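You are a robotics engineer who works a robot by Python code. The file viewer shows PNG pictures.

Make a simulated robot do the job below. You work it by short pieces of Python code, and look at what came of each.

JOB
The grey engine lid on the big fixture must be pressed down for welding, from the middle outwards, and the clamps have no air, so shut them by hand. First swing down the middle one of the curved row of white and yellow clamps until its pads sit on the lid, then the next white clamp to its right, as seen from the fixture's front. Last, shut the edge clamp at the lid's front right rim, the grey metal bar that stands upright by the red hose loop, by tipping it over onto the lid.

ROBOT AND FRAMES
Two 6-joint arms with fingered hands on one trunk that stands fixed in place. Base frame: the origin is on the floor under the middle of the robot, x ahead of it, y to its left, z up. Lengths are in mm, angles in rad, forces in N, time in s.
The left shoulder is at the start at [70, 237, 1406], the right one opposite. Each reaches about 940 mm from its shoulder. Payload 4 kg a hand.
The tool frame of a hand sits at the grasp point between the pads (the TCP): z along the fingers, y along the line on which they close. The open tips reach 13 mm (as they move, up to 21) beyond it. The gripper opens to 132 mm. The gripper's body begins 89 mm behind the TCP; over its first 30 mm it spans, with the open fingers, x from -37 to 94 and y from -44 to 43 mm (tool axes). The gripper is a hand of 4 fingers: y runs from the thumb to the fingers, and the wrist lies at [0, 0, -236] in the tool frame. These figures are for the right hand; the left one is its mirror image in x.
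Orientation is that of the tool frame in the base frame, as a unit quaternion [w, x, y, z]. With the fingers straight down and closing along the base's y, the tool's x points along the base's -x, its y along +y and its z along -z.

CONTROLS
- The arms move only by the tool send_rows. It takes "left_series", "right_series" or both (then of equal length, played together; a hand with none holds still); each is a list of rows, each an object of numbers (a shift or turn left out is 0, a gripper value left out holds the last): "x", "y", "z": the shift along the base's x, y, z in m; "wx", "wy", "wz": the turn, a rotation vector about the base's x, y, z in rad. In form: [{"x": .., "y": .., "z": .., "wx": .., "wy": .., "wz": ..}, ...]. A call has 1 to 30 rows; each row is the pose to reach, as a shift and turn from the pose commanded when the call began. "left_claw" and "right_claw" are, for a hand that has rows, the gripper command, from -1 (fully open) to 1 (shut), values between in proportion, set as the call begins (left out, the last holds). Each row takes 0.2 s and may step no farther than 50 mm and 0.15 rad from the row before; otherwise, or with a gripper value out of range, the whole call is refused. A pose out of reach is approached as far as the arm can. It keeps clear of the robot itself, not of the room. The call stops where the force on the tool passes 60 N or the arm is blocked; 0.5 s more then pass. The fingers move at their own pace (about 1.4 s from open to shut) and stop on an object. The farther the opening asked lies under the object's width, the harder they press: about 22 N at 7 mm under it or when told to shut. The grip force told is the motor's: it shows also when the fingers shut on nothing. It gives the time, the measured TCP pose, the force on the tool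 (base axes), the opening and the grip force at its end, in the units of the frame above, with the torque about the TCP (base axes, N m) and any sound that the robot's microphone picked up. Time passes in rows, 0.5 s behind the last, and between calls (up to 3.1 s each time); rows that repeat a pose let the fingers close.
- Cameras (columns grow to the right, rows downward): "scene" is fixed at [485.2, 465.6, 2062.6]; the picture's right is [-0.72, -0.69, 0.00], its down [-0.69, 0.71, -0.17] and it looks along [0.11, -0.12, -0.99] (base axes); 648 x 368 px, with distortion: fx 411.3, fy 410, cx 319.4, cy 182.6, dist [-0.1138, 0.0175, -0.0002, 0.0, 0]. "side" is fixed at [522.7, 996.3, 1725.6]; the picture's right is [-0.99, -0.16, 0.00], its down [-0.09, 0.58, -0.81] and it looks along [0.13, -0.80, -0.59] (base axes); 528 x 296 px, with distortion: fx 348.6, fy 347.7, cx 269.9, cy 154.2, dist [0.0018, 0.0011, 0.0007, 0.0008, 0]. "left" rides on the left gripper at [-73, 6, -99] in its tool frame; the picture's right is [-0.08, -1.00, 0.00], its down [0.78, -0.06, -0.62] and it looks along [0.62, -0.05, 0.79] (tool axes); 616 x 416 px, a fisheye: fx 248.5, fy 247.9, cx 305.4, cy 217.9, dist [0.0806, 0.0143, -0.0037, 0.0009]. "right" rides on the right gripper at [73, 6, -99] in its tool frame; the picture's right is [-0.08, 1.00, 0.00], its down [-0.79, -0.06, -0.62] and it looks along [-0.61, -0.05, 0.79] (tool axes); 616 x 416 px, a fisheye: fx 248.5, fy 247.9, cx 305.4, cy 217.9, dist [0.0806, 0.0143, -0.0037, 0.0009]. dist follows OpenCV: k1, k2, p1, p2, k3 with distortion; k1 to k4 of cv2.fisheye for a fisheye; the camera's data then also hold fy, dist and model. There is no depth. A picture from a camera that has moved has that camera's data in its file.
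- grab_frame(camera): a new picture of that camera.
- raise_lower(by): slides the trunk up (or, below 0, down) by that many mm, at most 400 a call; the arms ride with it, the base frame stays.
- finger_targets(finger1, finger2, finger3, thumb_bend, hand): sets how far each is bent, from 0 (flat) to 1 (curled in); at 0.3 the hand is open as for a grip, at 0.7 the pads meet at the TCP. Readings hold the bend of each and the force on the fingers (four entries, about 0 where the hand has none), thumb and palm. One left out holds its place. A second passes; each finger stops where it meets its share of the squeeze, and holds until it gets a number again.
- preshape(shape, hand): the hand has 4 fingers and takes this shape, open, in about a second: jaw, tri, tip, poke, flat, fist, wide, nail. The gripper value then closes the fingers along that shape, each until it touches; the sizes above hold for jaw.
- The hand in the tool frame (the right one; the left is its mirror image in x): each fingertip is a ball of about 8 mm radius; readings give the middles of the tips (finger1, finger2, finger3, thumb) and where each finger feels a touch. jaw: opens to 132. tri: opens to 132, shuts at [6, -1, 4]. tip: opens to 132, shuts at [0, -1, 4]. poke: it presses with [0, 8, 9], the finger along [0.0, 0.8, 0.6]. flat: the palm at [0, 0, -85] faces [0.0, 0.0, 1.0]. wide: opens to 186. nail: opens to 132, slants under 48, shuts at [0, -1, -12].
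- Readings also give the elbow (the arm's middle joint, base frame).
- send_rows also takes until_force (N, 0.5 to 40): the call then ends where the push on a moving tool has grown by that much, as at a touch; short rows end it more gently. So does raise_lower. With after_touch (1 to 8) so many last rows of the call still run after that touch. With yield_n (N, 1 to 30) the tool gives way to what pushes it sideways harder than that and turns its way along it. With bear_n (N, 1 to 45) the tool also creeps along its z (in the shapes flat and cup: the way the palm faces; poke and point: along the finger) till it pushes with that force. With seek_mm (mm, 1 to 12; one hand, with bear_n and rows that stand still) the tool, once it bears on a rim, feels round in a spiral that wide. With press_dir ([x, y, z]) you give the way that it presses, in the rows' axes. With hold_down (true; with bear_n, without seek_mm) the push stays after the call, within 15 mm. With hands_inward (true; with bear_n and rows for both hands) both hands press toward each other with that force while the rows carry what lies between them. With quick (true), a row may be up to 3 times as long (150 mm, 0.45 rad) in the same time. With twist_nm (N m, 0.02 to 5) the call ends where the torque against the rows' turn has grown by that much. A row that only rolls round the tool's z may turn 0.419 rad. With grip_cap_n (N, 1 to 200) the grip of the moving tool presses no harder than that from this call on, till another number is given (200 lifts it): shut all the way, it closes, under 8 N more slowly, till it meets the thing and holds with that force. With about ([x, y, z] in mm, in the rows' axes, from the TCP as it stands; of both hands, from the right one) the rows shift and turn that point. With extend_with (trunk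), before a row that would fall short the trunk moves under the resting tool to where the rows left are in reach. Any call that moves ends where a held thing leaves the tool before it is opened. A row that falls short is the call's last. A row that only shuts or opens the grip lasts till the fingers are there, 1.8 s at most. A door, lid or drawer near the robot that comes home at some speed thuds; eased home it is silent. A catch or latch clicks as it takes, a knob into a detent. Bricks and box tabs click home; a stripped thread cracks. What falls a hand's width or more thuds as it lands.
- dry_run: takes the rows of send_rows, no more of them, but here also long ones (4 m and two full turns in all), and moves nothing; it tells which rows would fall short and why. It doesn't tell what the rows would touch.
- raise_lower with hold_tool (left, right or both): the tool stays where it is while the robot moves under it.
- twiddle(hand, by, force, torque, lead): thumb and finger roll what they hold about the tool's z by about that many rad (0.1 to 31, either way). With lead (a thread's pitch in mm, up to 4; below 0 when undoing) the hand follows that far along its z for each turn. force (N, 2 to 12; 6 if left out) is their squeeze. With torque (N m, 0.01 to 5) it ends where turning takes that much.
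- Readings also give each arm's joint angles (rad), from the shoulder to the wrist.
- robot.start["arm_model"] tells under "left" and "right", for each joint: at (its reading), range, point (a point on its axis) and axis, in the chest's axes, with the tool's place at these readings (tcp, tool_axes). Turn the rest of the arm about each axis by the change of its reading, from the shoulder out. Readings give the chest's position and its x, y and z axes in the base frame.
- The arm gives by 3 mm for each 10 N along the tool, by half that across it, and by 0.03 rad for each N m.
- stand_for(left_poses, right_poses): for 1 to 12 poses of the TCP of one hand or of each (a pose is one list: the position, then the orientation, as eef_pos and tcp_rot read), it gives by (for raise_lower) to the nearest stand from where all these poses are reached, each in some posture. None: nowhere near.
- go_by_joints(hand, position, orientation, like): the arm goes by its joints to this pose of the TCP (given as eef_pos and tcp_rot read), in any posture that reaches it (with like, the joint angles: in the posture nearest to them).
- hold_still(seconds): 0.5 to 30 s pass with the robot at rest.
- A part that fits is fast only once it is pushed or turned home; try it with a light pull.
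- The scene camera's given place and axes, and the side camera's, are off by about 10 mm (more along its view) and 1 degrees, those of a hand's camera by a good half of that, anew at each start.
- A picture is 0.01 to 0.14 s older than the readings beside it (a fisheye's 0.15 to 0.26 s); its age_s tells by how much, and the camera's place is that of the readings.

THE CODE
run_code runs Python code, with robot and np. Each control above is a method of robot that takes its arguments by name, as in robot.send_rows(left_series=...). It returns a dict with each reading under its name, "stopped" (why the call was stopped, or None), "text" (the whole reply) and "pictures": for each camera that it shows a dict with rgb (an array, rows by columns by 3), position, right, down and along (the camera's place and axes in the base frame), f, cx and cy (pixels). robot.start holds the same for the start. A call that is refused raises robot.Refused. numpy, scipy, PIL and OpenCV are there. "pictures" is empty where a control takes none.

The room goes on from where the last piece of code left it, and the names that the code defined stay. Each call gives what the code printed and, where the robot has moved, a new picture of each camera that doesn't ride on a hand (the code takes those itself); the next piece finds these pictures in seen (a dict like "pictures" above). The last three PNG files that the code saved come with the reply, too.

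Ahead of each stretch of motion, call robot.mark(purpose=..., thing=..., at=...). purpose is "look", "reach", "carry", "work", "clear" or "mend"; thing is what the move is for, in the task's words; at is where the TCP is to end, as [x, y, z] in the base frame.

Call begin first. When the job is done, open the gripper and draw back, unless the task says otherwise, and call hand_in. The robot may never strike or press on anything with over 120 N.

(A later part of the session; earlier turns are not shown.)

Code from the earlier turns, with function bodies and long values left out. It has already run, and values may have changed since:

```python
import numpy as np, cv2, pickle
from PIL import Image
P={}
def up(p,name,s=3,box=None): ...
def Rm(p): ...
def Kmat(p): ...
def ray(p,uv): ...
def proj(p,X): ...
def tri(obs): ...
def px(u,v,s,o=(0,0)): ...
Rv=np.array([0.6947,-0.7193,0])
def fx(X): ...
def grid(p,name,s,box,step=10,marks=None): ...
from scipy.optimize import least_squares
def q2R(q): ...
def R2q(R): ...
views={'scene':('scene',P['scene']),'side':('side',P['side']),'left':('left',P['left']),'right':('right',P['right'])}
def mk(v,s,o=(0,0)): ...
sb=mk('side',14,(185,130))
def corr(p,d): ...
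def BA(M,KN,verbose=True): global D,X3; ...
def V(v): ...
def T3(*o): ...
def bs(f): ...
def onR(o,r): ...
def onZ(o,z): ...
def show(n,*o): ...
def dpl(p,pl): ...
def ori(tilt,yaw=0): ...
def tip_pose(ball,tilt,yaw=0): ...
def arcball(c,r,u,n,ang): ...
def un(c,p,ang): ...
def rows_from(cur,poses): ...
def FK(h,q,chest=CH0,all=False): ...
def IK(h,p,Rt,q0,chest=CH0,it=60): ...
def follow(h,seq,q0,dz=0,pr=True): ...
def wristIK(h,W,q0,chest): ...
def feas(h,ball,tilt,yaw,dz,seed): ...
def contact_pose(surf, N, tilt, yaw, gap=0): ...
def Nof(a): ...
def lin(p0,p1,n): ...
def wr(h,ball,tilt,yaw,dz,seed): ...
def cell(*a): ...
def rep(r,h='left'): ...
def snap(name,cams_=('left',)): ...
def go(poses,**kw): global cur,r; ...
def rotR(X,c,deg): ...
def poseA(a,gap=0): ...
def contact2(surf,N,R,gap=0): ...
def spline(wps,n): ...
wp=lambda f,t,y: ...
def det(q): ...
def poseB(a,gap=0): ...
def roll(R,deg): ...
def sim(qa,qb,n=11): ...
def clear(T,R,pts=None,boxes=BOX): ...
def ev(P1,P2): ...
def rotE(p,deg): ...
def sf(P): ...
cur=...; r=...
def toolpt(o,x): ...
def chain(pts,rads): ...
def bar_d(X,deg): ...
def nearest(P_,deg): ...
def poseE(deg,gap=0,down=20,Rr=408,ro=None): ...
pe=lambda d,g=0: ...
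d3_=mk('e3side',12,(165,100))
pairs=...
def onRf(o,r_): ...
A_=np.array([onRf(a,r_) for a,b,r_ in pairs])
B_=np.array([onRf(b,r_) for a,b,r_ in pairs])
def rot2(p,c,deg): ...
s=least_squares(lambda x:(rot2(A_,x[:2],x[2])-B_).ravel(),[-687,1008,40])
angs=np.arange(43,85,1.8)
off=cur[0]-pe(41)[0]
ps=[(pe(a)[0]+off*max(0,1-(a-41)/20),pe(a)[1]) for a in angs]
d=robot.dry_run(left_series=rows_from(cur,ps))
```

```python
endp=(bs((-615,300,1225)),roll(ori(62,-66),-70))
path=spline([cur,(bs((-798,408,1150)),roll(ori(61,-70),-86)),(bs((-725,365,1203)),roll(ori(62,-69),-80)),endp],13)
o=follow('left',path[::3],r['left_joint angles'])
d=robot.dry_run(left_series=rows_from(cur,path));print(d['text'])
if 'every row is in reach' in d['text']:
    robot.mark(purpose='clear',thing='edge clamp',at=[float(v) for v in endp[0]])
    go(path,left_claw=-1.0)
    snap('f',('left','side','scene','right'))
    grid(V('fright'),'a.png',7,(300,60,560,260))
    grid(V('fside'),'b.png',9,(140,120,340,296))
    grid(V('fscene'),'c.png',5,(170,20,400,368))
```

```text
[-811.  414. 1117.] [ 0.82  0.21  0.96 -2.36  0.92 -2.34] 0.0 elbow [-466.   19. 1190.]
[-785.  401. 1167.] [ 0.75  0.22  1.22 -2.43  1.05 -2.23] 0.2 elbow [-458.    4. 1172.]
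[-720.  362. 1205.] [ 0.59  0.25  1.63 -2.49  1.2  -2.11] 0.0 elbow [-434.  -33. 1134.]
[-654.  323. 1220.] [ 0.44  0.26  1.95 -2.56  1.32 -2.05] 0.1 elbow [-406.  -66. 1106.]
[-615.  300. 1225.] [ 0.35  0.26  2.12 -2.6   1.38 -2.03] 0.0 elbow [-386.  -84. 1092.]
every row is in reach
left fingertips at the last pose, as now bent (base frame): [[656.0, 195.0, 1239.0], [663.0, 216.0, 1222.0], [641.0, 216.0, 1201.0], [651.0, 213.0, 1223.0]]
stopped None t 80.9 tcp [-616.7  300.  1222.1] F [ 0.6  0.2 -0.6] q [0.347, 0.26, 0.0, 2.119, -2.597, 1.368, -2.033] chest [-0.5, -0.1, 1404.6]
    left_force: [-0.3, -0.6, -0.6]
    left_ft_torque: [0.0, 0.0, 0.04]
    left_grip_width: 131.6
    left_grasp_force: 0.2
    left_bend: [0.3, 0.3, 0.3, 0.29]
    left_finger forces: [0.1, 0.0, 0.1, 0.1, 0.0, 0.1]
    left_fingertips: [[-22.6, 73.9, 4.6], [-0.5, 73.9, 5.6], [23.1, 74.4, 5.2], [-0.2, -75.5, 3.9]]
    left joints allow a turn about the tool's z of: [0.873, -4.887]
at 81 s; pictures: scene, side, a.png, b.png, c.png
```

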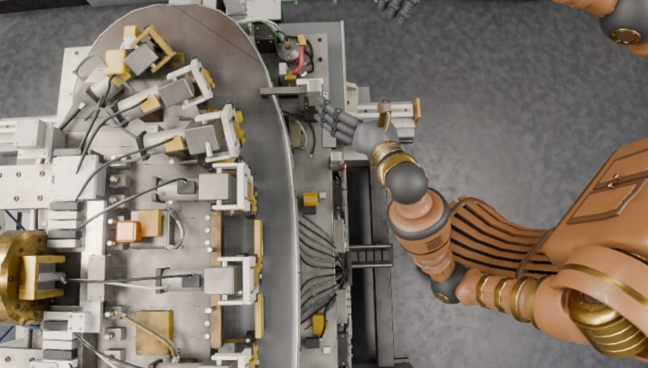

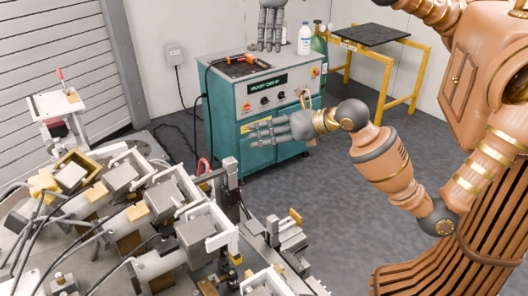

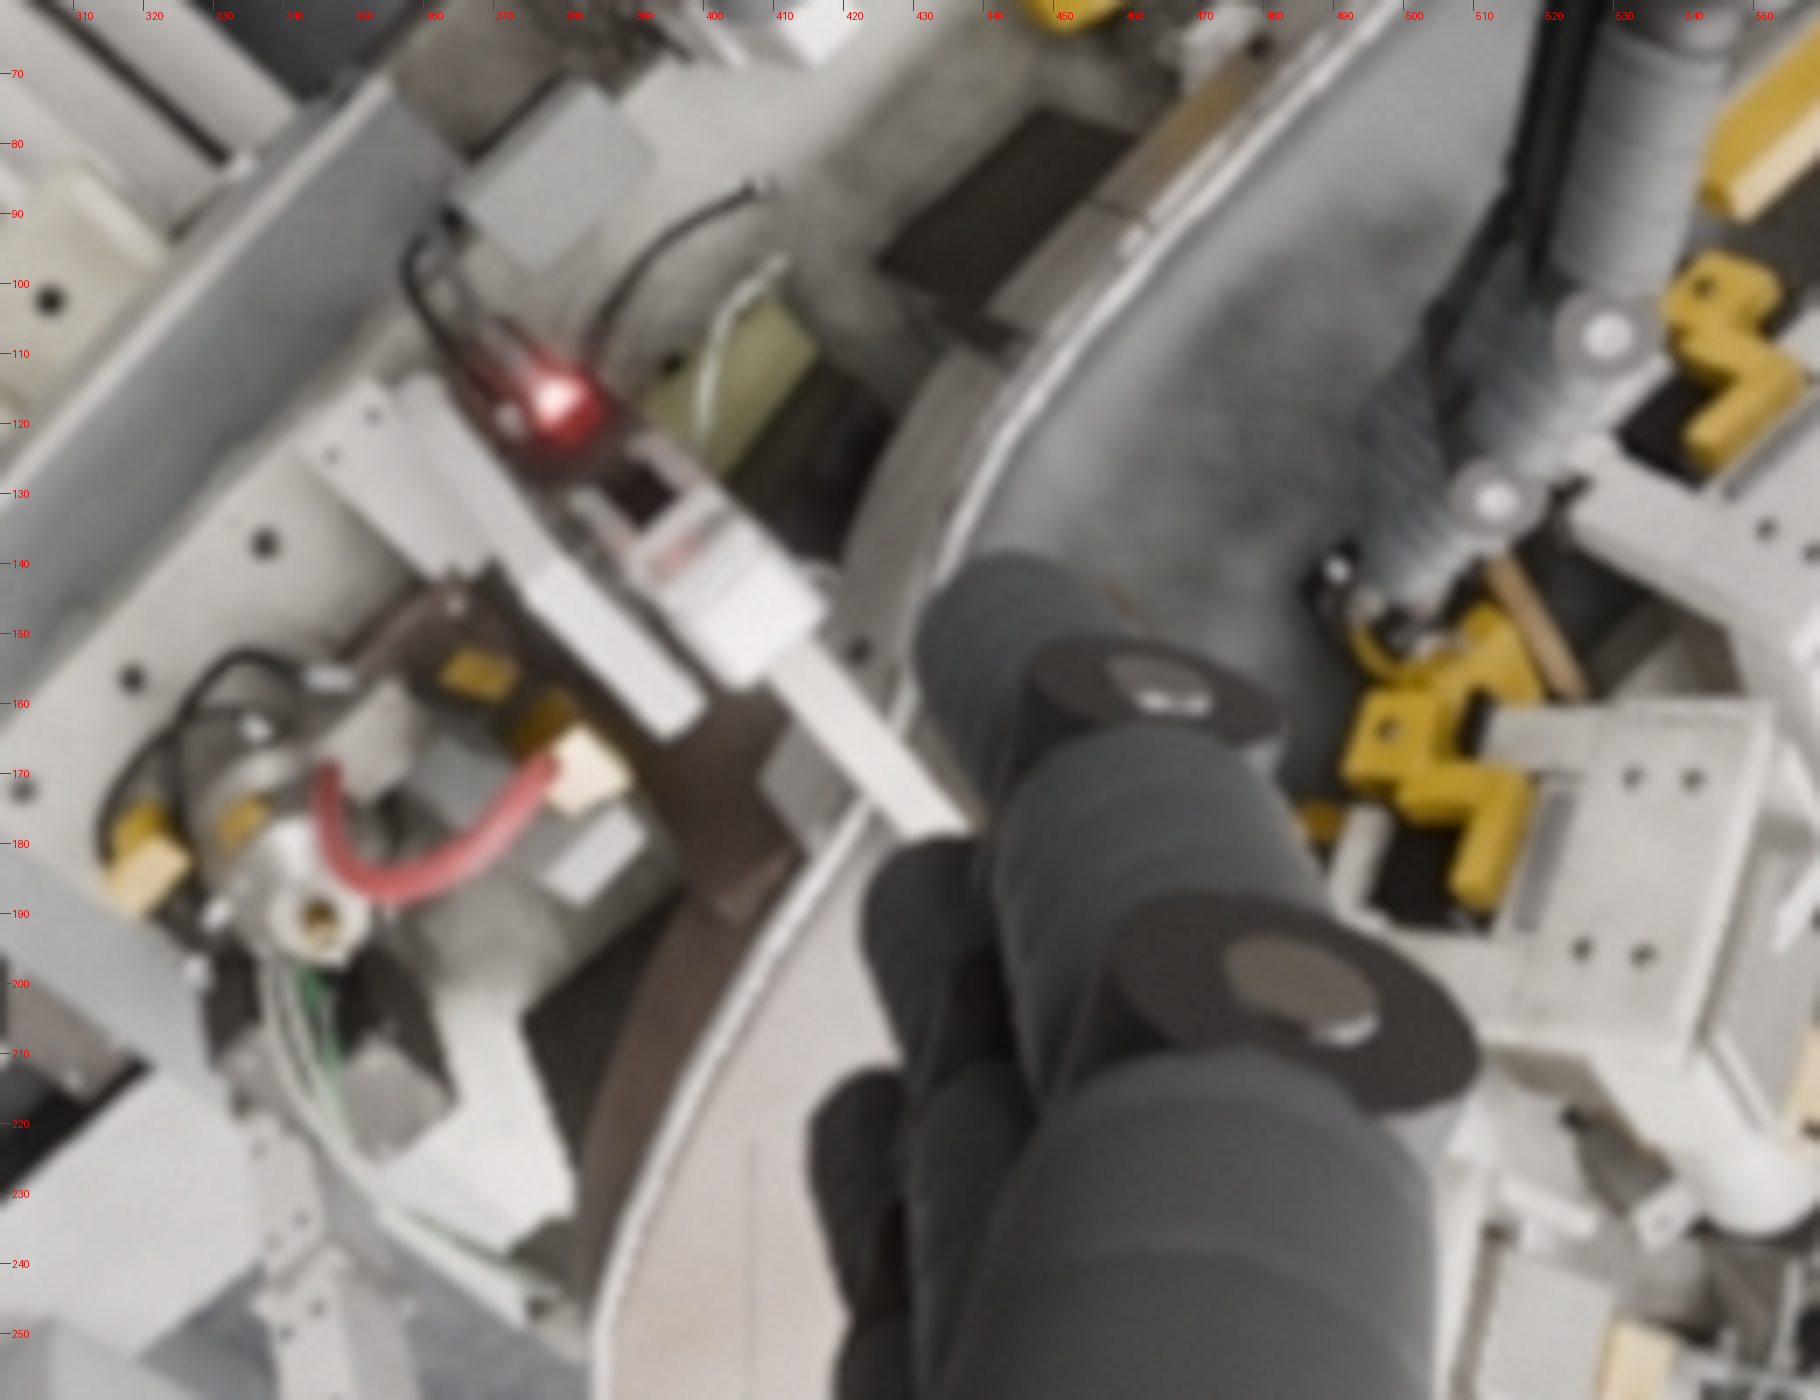

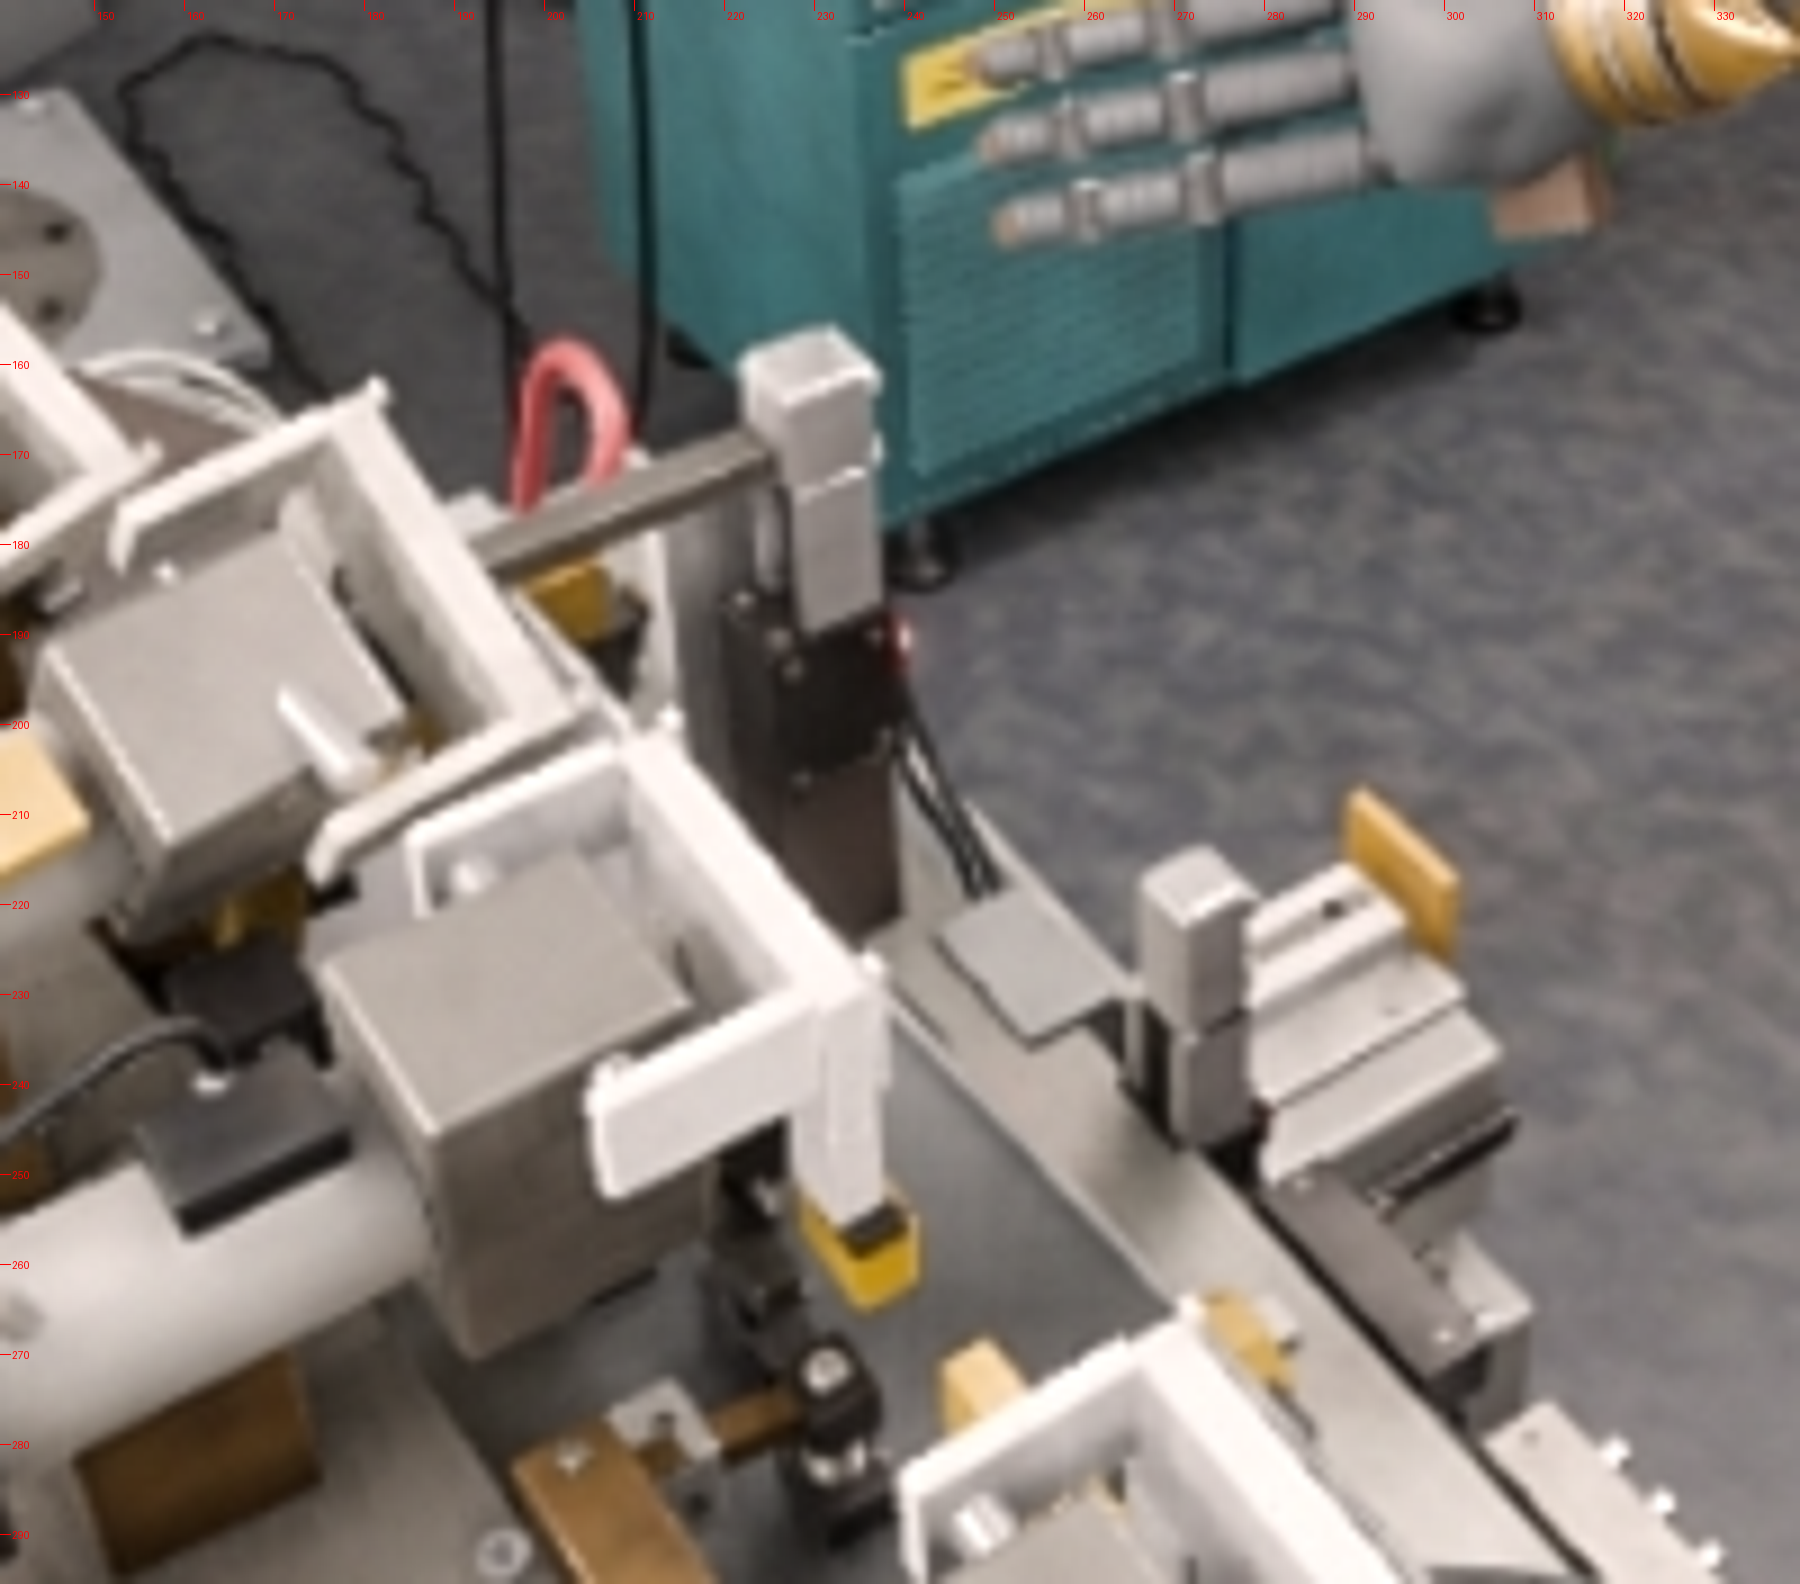

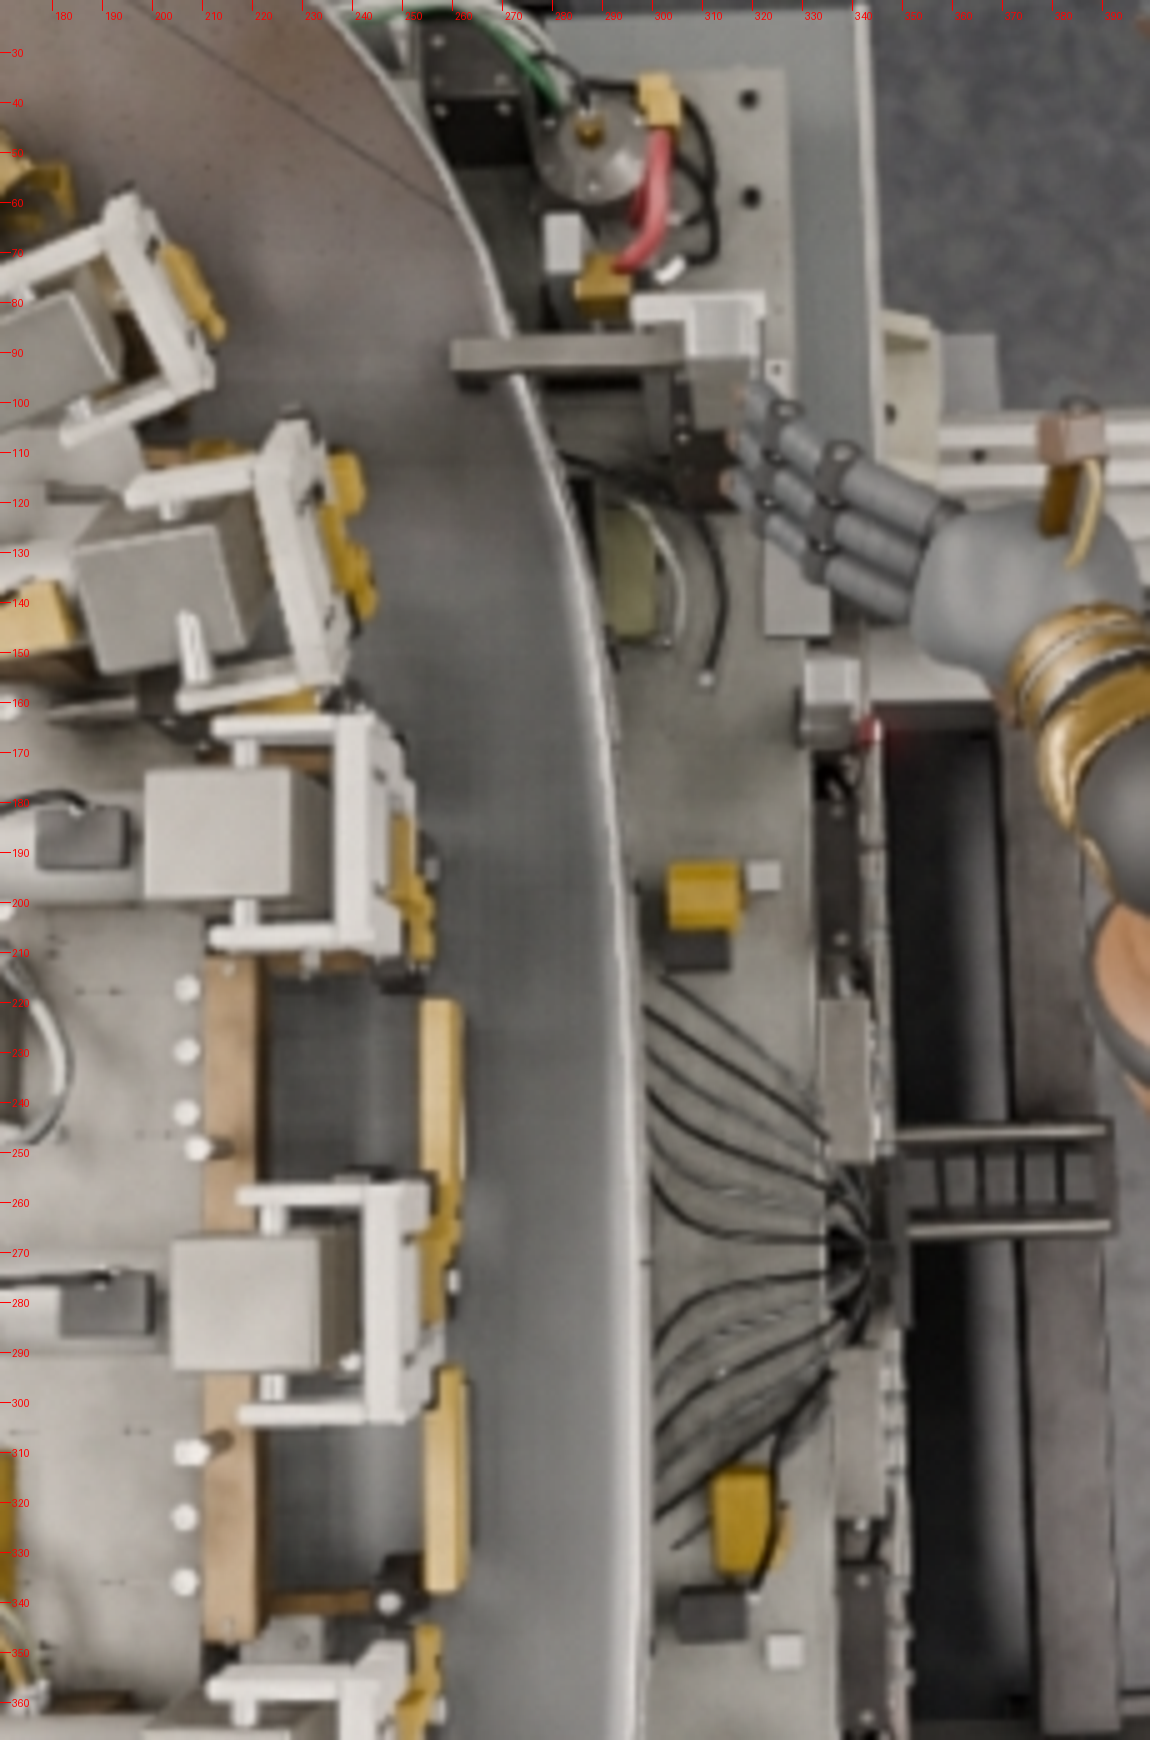

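```python
up(views['fleft'][1],'a.png',3)
for c,n in (('scene','b.png'),('side','c.png')):
    a=cv2.GaussianBlur(P[c]['rgb'].astype(float),(0,0),1);b=cv2.GaussianBlur(views['f'+c][1]['rgb'].astype(float),(0,0),1)
    b2=b*np.median(a/np.maximum(b,1));m=np.abs(a-b2).max(2)>35
    im=views['f'+c][1]['rgb'].copy();im[m]=(0.5*im[m]+[127,0,127]).astype(np.uint8)
    Image.fromarray(im).resize((im.shape[1]*2,im.shape[0]*2)).save(n)
sf_=mk('fside',9,(140,120))
p0,p1=onRf(sf_(500,577),390),onRf(sf_(770,470),390);print(p0,p1,np.degrees(np.arctan2(*(p1-p0)[::-1])))
```

```text
[-814.50191044 1068.8334681 ] [-717.37962367 1067.20651727] -0.9597045226115826
at 81 s; pictures: a.png, b.png, c.png
```

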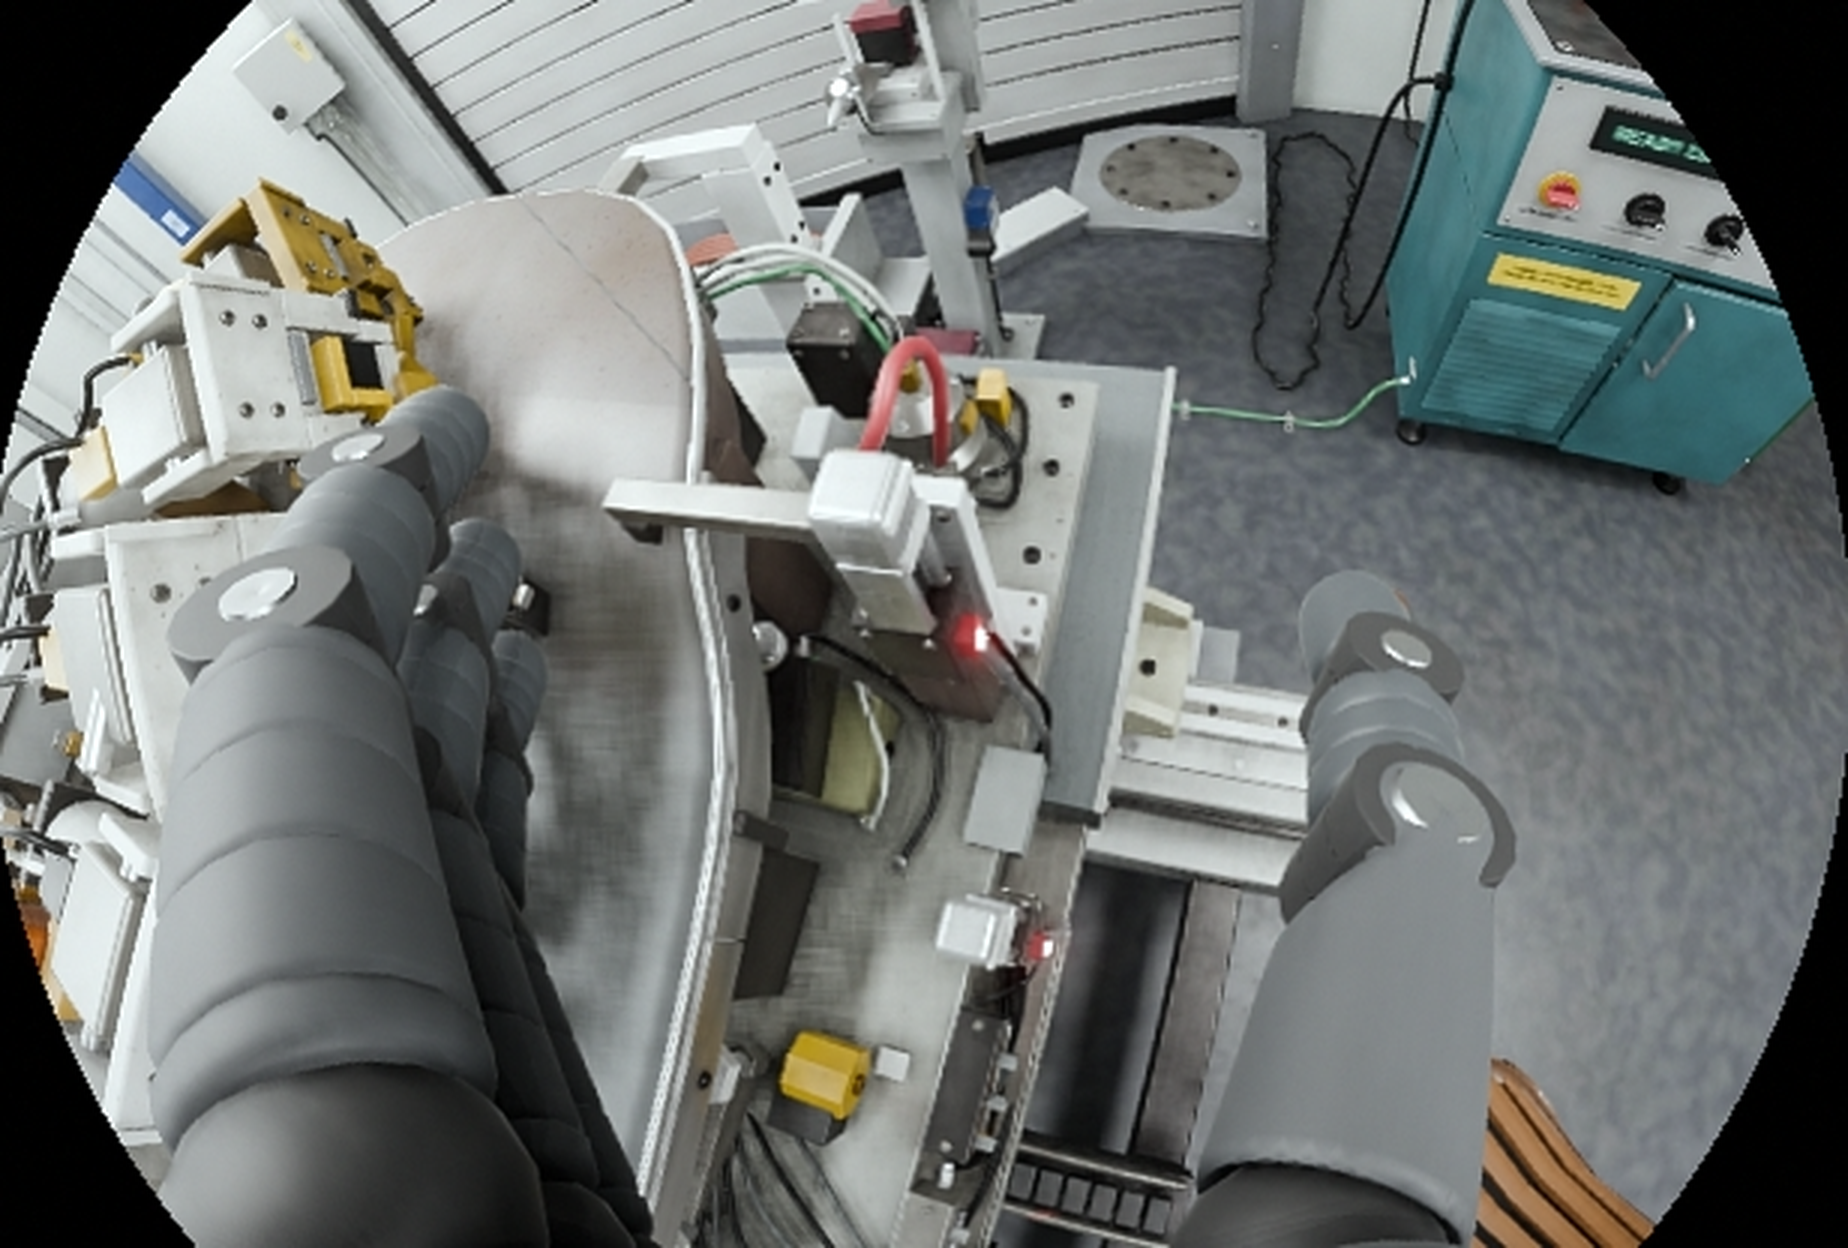

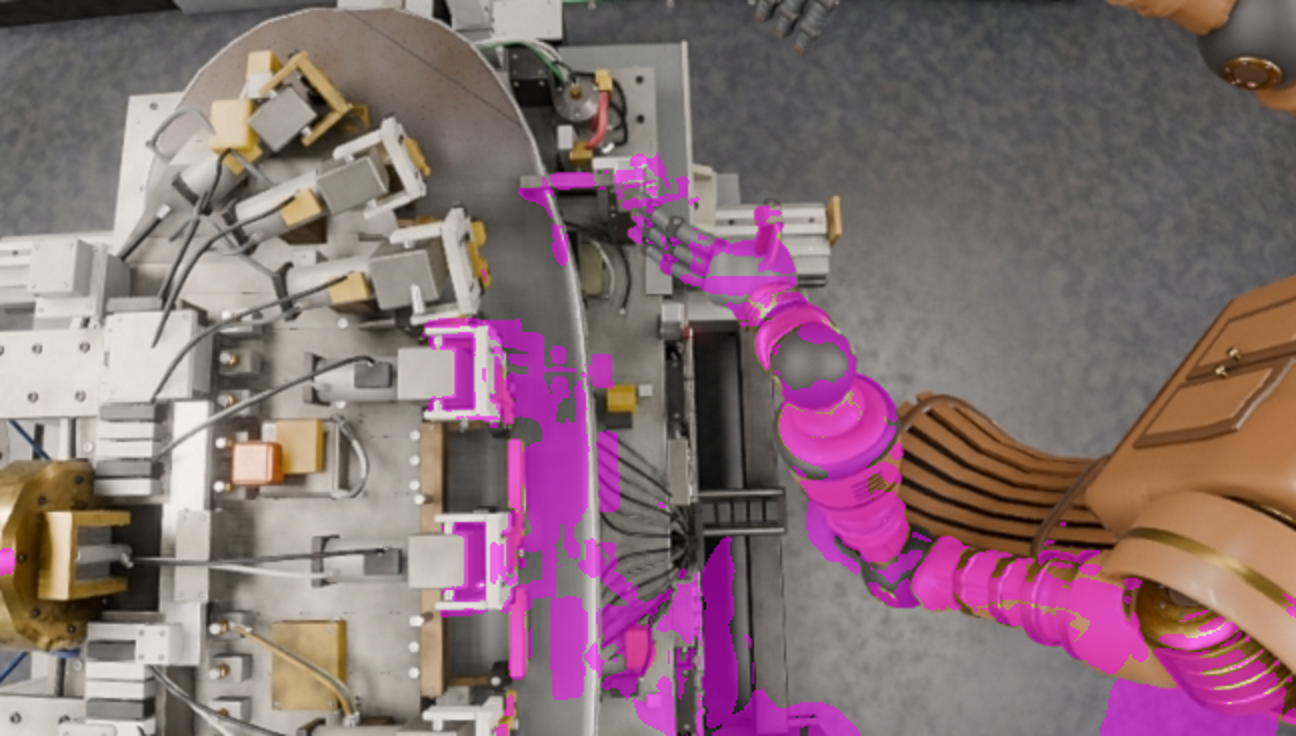

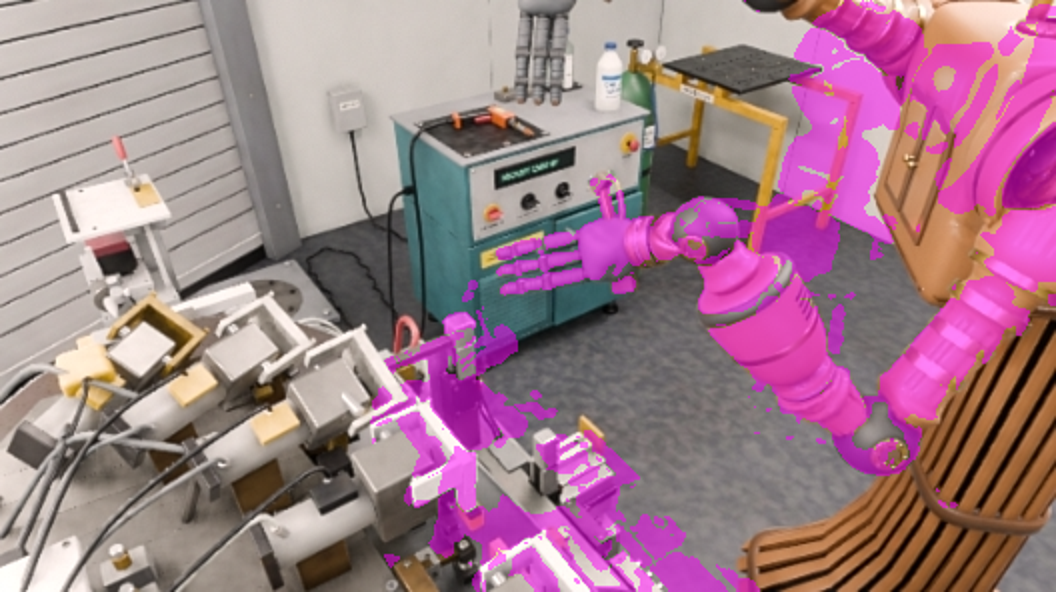

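Request:
hand_in()

```text
Handed in.
```

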